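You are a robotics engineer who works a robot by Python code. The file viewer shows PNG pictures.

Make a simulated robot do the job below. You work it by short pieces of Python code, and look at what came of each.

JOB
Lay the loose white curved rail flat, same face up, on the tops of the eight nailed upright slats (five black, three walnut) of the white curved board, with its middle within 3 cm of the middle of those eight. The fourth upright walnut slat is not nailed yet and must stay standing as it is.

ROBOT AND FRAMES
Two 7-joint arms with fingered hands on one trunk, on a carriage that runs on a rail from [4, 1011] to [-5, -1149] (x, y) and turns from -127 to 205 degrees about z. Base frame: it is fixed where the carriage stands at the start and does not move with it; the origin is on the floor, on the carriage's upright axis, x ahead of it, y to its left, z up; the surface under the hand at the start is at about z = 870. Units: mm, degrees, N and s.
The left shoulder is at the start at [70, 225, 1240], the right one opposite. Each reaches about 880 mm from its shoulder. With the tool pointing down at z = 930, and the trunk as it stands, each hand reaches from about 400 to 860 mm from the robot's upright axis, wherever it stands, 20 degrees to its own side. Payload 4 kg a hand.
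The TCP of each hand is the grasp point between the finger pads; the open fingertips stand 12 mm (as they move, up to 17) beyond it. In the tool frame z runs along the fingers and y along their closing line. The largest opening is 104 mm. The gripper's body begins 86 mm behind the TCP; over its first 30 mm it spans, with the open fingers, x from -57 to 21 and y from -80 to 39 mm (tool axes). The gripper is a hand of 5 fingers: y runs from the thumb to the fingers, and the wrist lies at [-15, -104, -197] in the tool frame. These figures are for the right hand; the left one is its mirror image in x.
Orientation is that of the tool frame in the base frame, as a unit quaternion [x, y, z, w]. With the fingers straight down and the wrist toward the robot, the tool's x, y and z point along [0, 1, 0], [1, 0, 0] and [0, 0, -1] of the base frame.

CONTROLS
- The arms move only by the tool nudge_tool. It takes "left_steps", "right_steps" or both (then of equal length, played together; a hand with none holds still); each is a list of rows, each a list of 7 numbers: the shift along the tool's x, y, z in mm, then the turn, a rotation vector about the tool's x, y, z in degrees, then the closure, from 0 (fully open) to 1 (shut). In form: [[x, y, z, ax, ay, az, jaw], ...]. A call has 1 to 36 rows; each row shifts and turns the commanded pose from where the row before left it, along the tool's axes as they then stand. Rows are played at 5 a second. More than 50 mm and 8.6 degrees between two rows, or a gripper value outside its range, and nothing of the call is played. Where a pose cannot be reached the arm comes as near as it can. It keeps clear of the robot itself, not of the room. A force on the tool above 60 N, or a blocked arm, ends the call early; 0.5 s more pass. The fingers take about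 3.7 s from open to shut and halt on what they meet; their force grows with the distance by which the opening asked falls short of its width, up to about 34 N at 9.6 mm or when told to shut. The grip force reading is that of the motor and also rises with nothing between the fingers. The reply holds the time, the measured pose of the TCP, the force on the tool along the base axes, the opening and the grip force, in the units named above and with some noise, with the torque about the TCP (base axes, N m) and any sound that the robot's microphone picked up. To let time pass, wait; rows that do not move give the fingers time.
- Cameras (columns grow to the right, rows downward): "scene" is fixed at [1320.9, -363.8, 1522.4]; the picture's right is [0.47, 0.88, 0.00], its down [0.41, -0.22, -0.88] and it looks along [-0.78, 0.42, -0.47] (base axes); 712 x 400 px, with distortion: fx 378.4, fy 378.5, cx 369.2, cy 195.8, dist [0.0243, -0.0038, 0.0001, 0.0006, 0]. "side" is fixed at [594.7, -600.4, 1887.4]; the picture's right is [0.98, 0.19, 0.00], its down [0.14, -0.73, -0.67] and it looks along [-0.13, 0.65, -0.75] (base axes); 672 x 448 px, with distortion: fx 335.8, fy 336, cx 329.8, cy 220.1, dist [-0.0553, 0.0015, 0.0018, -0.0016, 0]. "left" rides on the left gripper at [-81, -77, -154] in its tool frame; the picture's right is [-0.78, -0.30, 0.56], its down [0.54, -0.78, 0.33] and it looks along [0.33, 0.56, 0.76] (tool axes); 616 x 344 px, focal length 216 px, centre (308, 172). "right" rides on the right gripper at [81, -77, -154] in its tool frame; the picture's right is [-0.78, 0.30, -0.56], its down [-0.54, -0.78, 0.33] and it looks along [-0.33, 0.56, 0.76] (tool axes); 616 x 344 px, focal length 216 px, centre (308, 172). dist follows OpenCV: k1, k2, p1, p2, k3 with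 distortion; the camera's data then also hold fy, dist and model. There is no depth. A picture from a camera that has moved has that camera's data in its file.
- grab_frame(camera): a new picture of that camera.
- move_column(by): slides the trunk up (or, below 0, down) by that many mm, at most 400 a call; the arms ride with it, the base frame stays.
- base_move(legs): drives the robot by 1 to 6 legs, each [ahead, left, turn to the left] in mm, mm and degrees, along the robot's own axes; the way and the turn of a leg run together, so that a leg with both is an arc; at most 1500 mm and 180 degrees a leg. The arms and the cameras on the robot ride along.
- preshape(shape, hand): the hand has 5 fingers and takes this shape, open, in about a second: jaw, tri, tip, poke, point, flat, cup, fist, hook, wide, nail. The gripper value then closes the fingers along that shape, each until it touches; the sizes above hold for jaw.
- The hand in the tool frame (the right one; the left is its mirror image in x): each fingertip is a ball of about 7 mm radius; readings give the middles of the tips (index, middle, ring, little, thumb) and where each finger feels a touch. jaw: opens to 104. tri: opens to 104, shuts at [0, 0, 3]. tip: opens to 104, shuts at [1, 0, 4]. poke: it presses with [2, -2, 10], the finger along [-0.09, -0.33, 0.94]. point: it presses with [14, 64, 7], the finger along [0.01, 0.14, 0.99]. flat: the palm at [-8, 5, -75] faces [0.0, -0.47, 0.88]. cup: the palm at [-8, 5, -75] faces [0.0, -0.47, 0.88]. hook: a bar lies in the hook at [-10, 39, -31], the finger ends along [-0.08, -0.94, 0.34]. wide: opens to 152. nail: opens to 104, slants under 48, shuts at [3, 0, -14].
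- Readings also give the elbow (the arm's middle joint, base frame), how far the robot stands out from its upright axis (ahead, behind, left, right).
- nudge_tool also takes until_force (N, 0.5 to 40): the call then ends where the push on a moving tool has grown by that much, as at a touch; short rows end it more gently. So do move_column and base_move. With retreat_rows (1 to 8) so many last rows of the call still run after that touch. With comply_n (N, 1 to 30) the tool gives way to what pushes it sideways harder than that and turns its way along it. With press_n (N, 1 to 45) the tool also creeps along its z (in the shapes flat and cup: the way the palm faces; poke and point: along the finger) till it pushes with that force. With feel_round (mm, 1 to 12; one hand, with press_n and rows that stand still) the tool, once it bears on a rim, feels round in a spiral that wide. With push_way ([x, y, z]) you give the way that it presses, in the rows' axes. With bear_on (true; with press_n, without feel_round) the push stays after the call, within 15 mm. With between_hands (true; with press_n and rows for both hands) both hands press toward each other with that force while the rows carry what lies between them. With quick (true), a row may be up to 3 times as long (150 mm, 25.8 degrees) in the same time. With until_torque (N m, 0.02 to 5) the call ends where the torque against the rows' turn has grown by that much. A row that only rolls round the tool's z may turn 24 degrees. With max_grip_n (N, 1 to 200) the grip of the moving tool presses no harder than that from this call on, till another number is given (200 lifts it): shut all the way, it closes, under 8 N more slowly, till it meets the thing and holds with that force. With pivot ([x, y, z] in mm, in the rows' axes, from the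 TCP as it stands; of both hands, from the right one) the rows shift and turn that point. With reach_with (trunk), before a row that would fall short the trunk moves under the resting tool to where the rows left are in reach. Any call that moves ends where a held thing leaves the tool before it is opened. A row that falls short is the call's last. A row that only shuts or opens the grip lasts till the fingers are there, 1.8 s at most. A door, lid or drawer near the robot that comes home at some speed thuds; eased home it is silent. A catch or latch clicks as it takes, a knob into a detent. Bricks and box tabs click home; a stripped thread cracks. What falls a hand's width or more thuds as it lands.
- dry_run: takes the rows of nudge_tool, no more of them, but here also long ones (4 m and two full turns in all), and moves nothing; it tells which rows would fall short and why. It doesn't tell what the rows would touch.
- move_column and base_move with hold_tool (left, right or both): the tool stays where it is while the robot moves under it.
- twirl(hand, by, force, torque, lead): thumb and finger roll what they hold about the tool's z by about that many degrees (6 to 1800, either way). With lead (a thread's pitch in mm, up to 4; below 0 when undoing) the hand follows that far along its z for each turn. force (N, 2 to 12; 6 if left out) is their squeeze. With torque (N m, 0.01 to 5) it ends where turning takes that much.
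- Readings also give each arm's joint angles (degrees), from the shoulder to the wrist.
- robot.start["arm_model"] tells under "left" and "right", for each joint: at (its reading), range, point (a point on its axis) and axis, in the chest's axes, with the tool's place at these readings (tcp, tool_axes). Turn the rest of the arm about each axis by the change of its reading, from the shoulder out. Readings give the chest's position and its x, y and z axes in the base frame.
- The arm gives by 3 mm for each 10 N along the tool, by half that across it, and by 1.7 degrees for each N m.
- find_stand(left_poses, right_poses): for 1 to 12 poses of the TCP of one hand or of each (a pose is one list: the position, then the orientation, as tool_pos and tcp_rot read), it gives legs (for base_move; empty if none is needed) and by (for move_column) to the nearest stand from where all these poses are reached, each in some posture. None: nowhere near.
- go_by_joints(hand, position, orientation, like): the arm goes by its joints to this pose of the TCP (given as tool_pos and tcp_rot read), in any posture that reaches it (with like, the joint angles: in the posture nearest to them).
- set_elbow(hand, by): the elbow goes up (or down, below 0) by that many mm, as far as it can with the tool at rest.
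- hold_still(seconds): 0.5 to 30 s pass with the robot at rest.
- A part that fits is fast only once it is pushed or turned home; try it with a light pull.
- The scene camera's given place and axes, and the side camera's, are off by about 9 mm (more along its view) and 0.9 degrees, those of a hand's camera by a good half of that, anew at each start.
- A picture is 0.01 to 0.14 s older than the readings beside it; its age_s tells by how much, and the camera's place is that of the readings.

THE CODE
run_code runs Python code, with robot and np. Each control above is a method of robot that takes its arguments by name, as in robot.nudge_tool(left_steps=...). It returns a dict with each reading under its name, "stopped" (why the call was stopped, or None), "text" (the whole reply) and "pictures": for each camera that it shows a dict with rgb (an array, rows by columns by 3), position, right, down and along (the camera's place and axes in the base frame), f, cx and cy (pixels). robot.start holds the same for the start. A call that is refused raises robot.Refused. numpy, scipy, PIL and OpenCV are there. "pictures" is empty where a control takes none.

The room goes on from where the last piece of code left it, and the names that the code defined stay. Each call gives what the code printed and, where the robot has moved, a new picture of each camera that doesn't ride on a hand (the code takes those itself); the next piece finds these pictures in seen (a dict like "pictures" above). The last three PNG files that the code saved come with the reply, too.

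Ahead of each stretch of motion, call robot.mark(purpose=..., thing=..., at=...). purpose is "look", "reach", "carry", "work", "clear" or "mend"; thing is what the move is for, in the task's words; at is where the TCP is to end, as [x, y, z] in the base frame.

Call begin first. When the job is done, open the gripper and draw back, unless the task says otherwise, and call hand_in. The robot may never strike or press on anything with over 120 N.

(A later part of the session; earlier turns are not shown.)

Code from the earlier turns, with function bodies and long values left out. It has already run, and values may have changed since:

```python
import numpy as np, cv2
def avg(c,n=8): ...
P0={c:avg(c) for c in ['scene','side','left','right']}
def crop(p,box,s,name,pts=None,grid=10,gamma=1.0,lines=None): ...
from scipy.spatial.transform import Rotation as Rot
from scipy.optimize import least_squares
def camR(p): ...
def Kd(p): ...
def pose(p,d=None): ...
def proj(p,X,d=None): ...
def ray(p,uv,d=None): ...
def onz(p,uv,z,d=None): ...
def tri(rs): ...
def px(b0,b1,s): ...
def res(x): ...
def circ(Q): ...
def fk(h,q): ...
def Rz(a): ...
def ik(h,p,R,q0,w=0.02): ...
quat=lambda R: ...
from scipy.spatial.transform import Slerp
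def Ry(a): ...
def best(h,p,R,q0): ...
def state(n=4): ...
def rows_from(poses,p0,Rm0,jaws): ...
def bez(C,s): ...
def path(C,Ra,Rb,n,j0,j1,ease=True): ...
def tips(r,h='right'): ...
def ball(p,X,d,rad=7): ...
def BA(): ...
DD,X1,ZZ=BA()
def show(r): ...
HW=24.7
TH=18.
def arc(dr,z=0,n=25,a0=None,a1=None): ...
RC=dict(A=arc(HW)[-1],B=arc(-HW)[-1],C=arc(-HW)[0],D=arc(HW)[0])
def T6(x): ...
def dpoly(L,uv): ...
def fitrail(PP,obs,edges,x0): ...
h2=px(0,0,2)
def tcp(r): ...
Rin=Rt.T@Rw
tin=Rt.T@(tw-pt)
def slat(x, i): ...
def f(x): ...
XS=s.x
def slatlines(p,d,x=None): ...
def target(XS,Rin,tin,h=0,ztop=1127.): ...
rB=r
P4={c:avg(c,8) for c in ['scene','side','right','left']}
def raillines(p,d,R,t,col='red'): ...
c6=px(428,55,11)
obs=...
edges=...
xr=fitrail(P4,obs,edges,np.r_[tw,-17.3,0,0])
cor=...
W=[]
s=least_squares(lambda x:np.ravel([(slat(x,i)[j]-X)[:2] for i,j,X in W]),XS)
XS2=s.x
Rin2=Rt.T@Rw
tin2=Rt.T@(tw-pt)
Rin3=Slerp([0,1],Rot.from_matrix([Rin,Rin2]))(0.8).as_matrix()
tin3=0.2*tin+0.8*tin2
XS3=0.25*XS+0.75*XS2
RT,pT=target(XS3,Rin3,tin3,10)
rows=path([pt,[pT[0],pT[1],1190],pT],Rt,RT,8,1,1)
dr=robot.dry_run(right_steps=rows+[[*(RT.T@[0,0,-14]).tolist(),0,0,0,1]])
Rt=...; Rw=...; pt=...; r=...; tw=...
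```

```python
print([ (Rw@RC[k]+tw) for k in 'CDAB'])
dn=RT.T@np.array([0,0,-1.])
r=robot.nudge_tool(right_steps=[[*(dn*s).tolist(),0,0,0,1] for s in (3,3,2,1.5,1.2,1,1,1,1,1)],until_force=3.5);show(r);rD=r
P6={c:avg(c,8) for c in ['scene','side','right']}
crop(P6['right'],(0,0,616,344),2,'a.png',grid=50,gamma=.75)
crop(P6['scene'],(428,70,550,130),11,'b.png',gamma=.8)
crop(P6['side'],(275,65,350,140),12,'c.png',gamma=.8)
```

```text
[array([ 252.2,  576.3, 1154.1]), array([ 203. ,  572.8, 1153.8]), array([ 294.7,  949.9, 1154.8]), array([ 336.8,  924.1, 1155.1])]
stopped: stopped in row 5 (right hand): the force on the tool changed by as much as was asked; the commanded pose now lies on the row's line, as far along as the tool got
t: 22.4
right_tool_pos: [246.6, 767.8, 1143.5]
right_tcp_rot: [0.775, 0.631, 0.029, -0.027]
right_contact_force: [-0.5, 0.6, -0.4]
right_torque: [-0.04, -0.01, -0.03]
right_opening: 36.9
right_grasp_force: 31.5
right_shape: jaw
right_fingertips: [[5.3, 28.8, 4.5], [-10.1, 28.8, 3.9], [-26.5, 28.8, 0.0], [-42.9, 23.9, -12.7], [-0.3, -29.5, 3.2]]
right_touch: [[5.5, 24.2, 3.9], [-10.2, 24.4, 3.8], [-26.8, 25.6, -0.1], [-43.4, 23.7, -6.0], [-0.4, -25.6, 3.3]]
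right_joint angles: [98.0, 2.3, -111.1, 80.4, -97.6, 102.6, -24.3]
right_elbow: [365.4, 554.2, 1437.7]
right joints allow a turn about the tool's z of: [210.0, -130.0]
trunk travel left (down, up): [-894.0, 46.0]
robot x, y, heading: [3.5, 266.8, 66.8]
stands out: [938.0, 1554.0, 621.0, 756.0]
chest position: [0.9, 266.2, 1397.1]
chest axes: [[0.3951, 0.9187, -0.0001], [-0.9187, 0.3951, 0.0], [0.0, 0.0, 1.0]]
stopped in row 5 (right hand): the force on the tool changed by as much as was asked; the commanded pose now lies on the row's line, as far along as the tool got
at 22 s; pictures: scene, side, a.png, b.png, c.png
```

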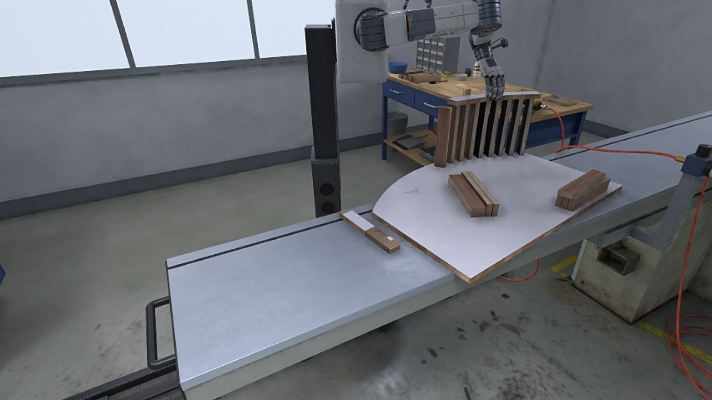

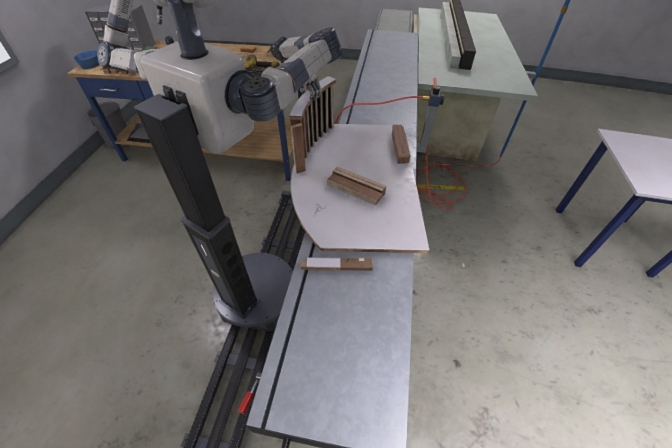

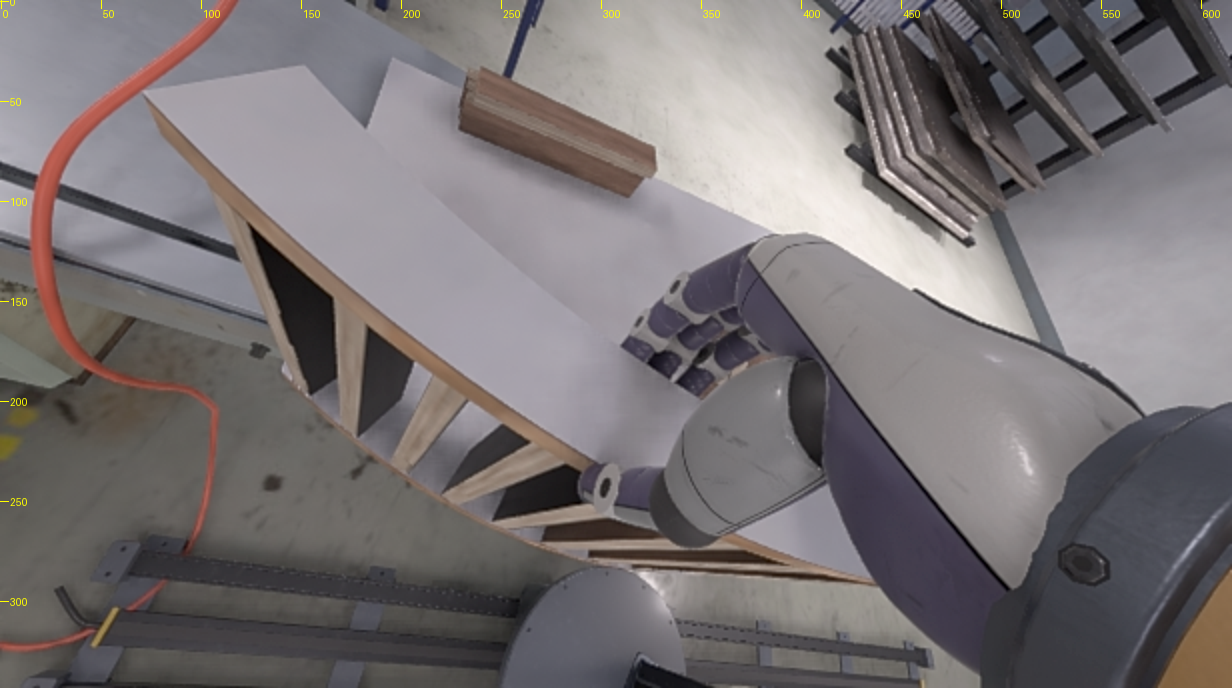

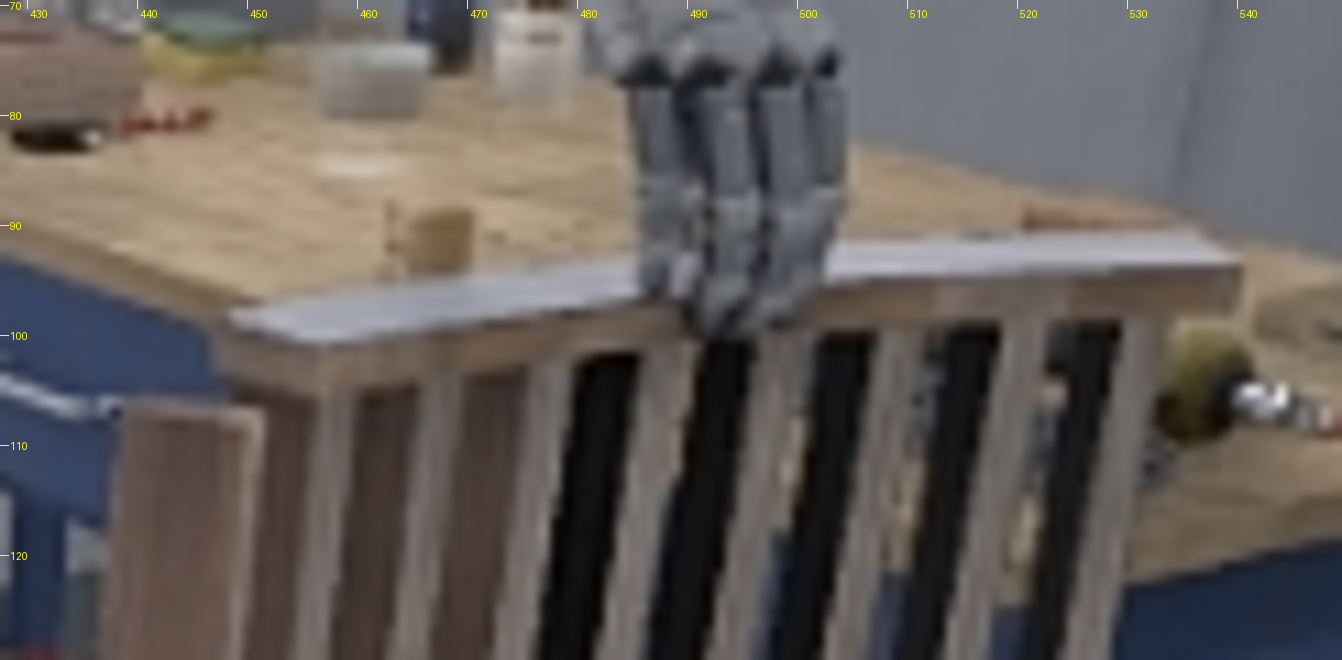

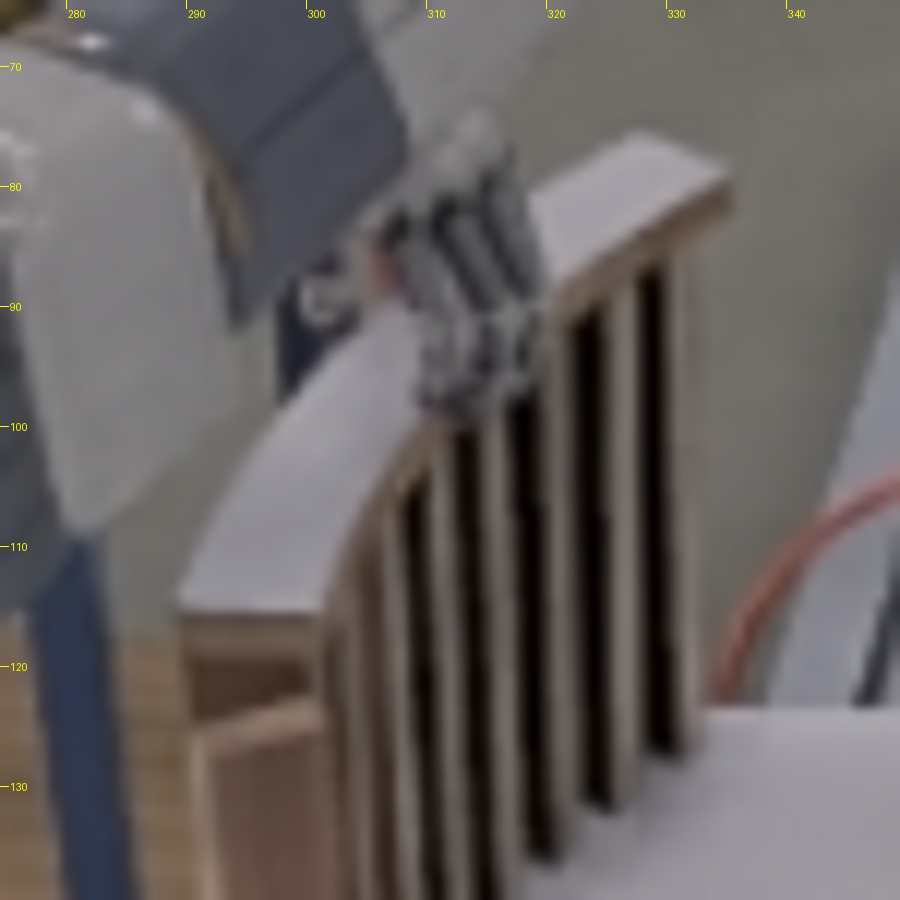

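```python
Rt,pt=tcp(rD)
pE=pt+[0,0,150]
up=path([pt,pE],Rt,Rt,9,0.2,0)
dr=robot.dry_run(right_steps=up);print(dr['text'])
robot.mark(purpose="clear",thing="loose white curved rail",at=[round(v) for v in pE])
r=robot.nudge_tool(right_steps=[[0,0,0,0,0,0,0.2]]);print(r['stopped'],r['right_opening'],r['right_fingertips'],r.get('right_touch'))
if r['right_opening']>70 and 'every row is in reach' in dr['text']:
    r=robot.nudge_tool(right_steps=up)
show(r);rE=r
P7={c:avg(c,8) for c in ['scene','side','right']}
crop(P7['right'],(0,0,616,344),2,'a.png',grid=50,gamma=.75,lines=slatlines(P7['right'],DD['right'],XS3))
crop(P7['scene'],(425,75,550,175),10,'b.png',gamma=.8)
crop(P7['side'],(275,65,350,180),10,'c.png',gamma=.8)
```

```text
every row is in reach
right fingertips at the last pose, as now bent (base frame): [[278.0, 768.0, 1291.0], [274.0, 752.0, 1289.0], [271.0, 736.0, 1292.0], [263.0, 721.0, 1303.0], [219.0, 774.0, 1292.0]]
None 84.1 [[5.9, 49.0, 4.3], [-9.4, 49.7, 4.0], [-26.8, 48.5, 0.1], [-42.6, 50.2, -14.8], [0.2, -49.4, 2.6]] None
stopped: None
t: 25.9
right_tool_pos: [248.8, 766.9, 1293.1]
right_tcp_rot: [0.775, 0.631, 0.025, -0.027]
right_contact_force: [-0.6, -0.2, 0.4]
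right_torque: [0.02, 0.0, 0.01]
right_opening: 98.2
right_grasp_force: 0.0
right_shape: jaw
right_fingertips: [[6.4, 56.0, 3.2], [-11.3, 58.8, 4.2], [-27.7, 58.6, -0.4], [-43.0, 57.7, -19.7], [-0.6, -59.0, 2.0]]
right_joint angles: [117.1, 2.4, -111.0, 79.1, -82.1, 106.6, -32.9]
right_elbow: [351.3, 524.9, 1547.5]
right joints allow a turn about the tool's z of: [220.0, -130.0]
trunk travel left (down, up): [-894.0, 46.0]
robot x, y, heading: [3.5, 266.8, 66.8]
stands out: [938.0, 1554.0, 621.0, 756.0]
chest position: [1.0, 266.1, 1397.1]
chest axes: [[0.3951, 0.9187, -0.0001], [-0.9187, 0.3951, 0.0001], [0.0001, 0.0, 1.0]]
at 26 s; pictures: scene, side, a.png, b.png, c.png
```

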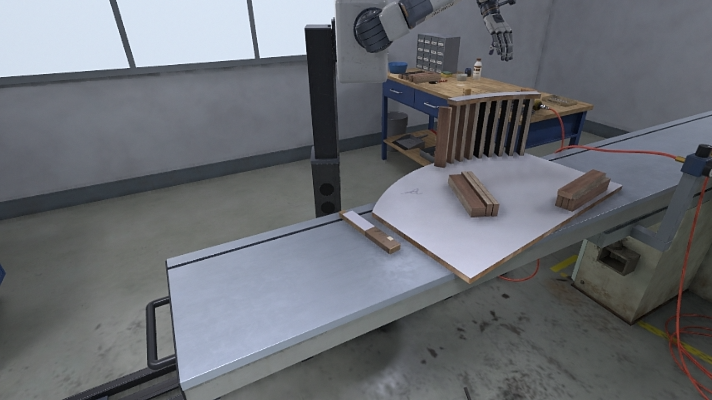

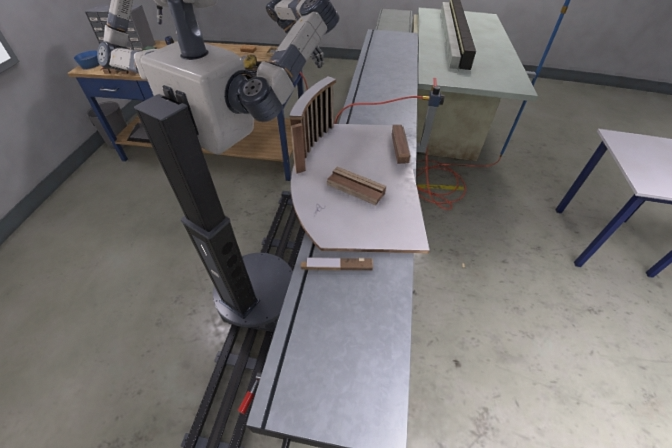

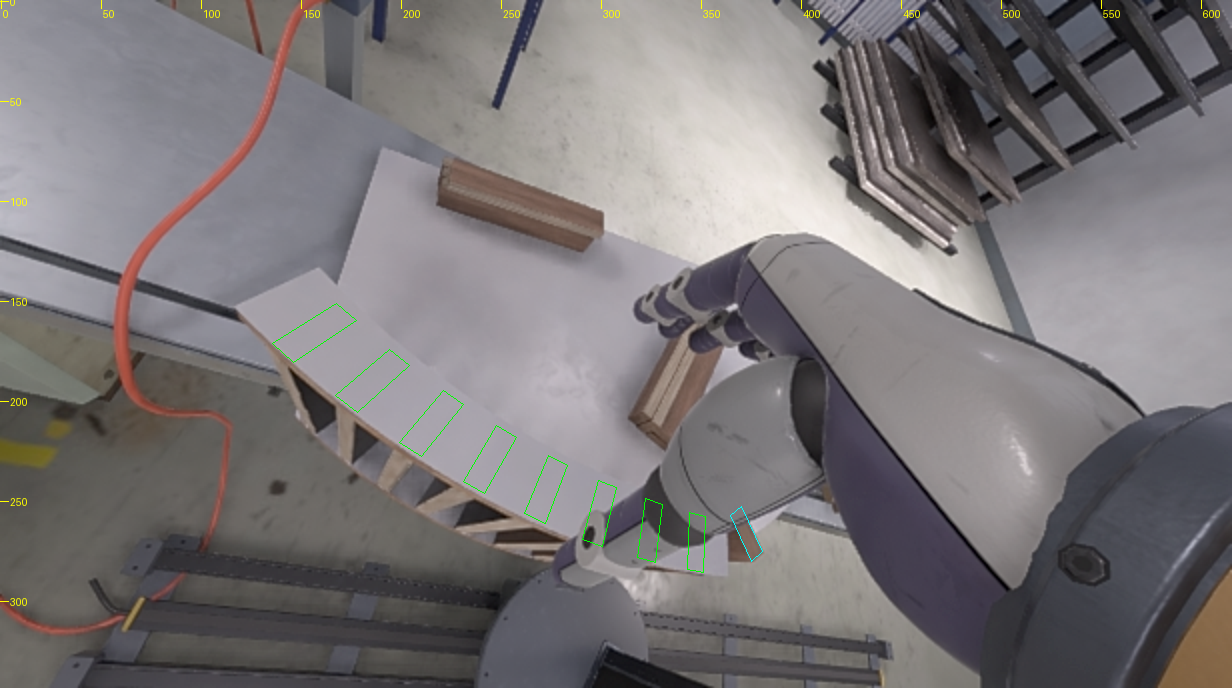

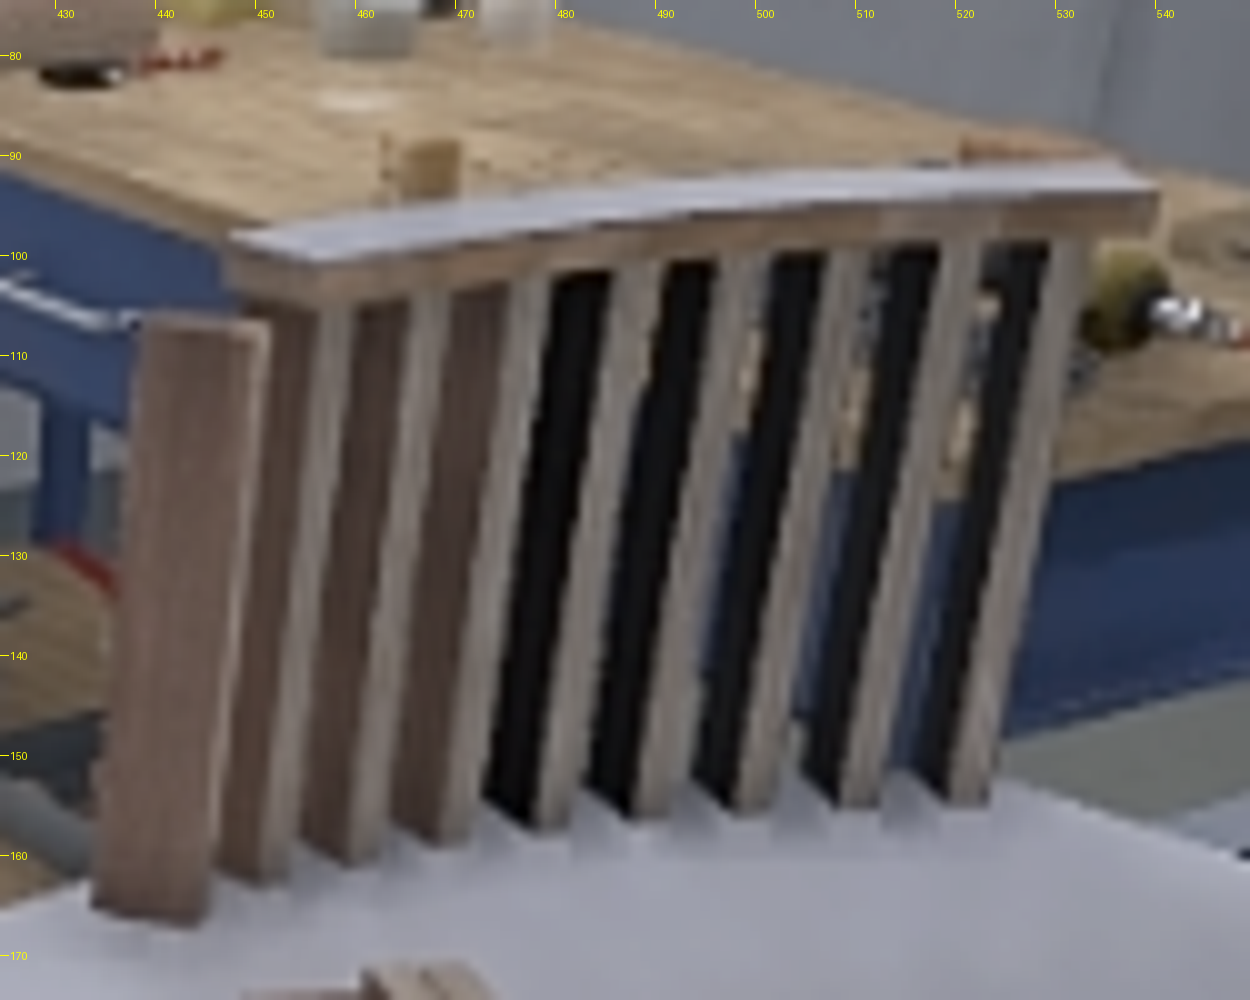

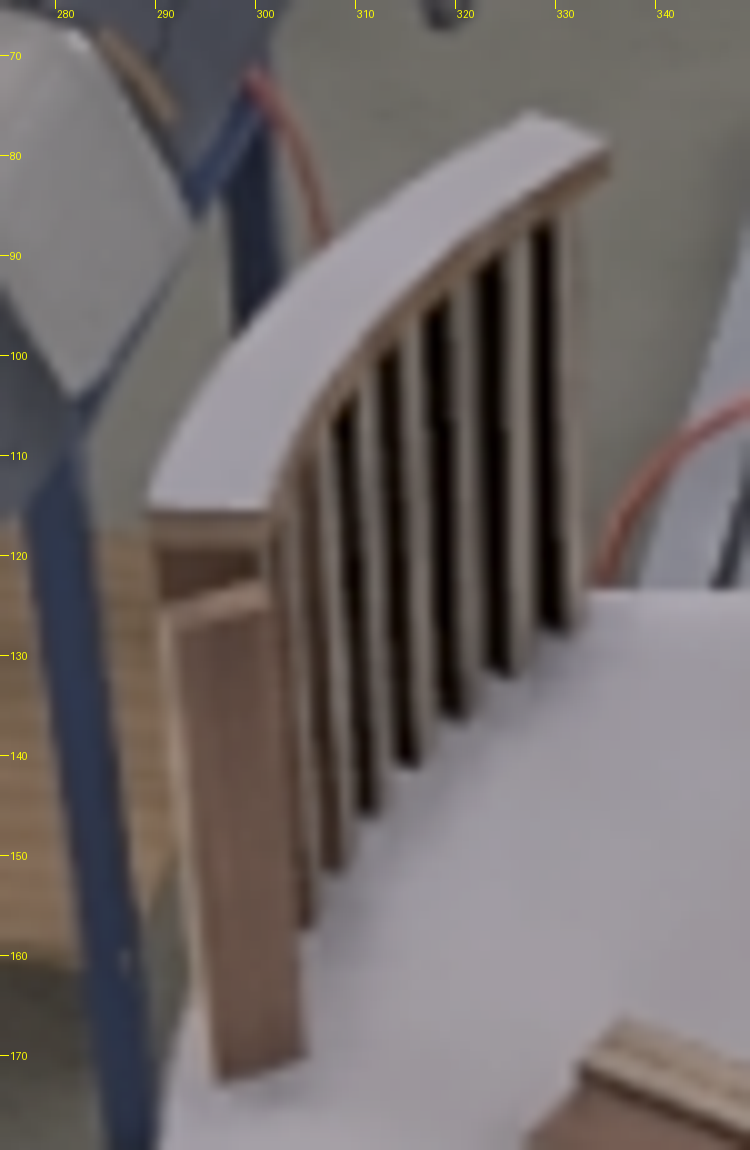

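```python
c7=px(425,75,10);s7=px(275,65,10)
obs=[('right','A',h2(234,306),1.),('right','B',h2(319,267),1.),('right','D',h2(727,575),1.),('scene','A',c7(1117,161),.6),('scene','B',c7(1162,190),.6),('scene','C',c7(325,265),.6),('scene','D',c7(226,235),.6),('side','A',s7(531,108),.6),('side','B',s7(611,143),.6),('side','C',s7(268,511),.6),('side','D',s7(145,508),.6)]
xf=fitrail(P7,obs,[],[244,762,1145,-13.7,0,0])
print('offset of middles (across, along)',(np.r_[xf[:2]-XS3[:2],0]@Rz(XS3[2]))[:2])
a=P0['scene']['rgb'][108:168,432:446].astype(float);b=P7['scene']['rgb'][108:168,432:446].astype(float)
print('loose slat shift px',cv2.phaseCorrelate(a.mean(2),b.mean(2)),np.corrcoef(a.ravel(),b.ravel())[0,1])
```

```text
rail [ 243.7  763.  1146.2  -13.5   -0.4    0.2] res [ 0.2  0.4 -0.4  0.5  0.7 -0.2  0.9 -0.1  0.6 -0.  -0.6  0.   0.5  0.5  0.6  0.2  0.2 -0.6 -0.7  0.2 -0.1 -0.1]
offset of middles (across, along) [-2.9  5.7]
loose slat shift px ((0.45261878100054886, -0.07858443247762636), 0.9334455873168117) 0.9841372007788598
at 26 s; pictures: none, as the robot has not moved
```

Request:
hand_in()

```text
Handed in.
```

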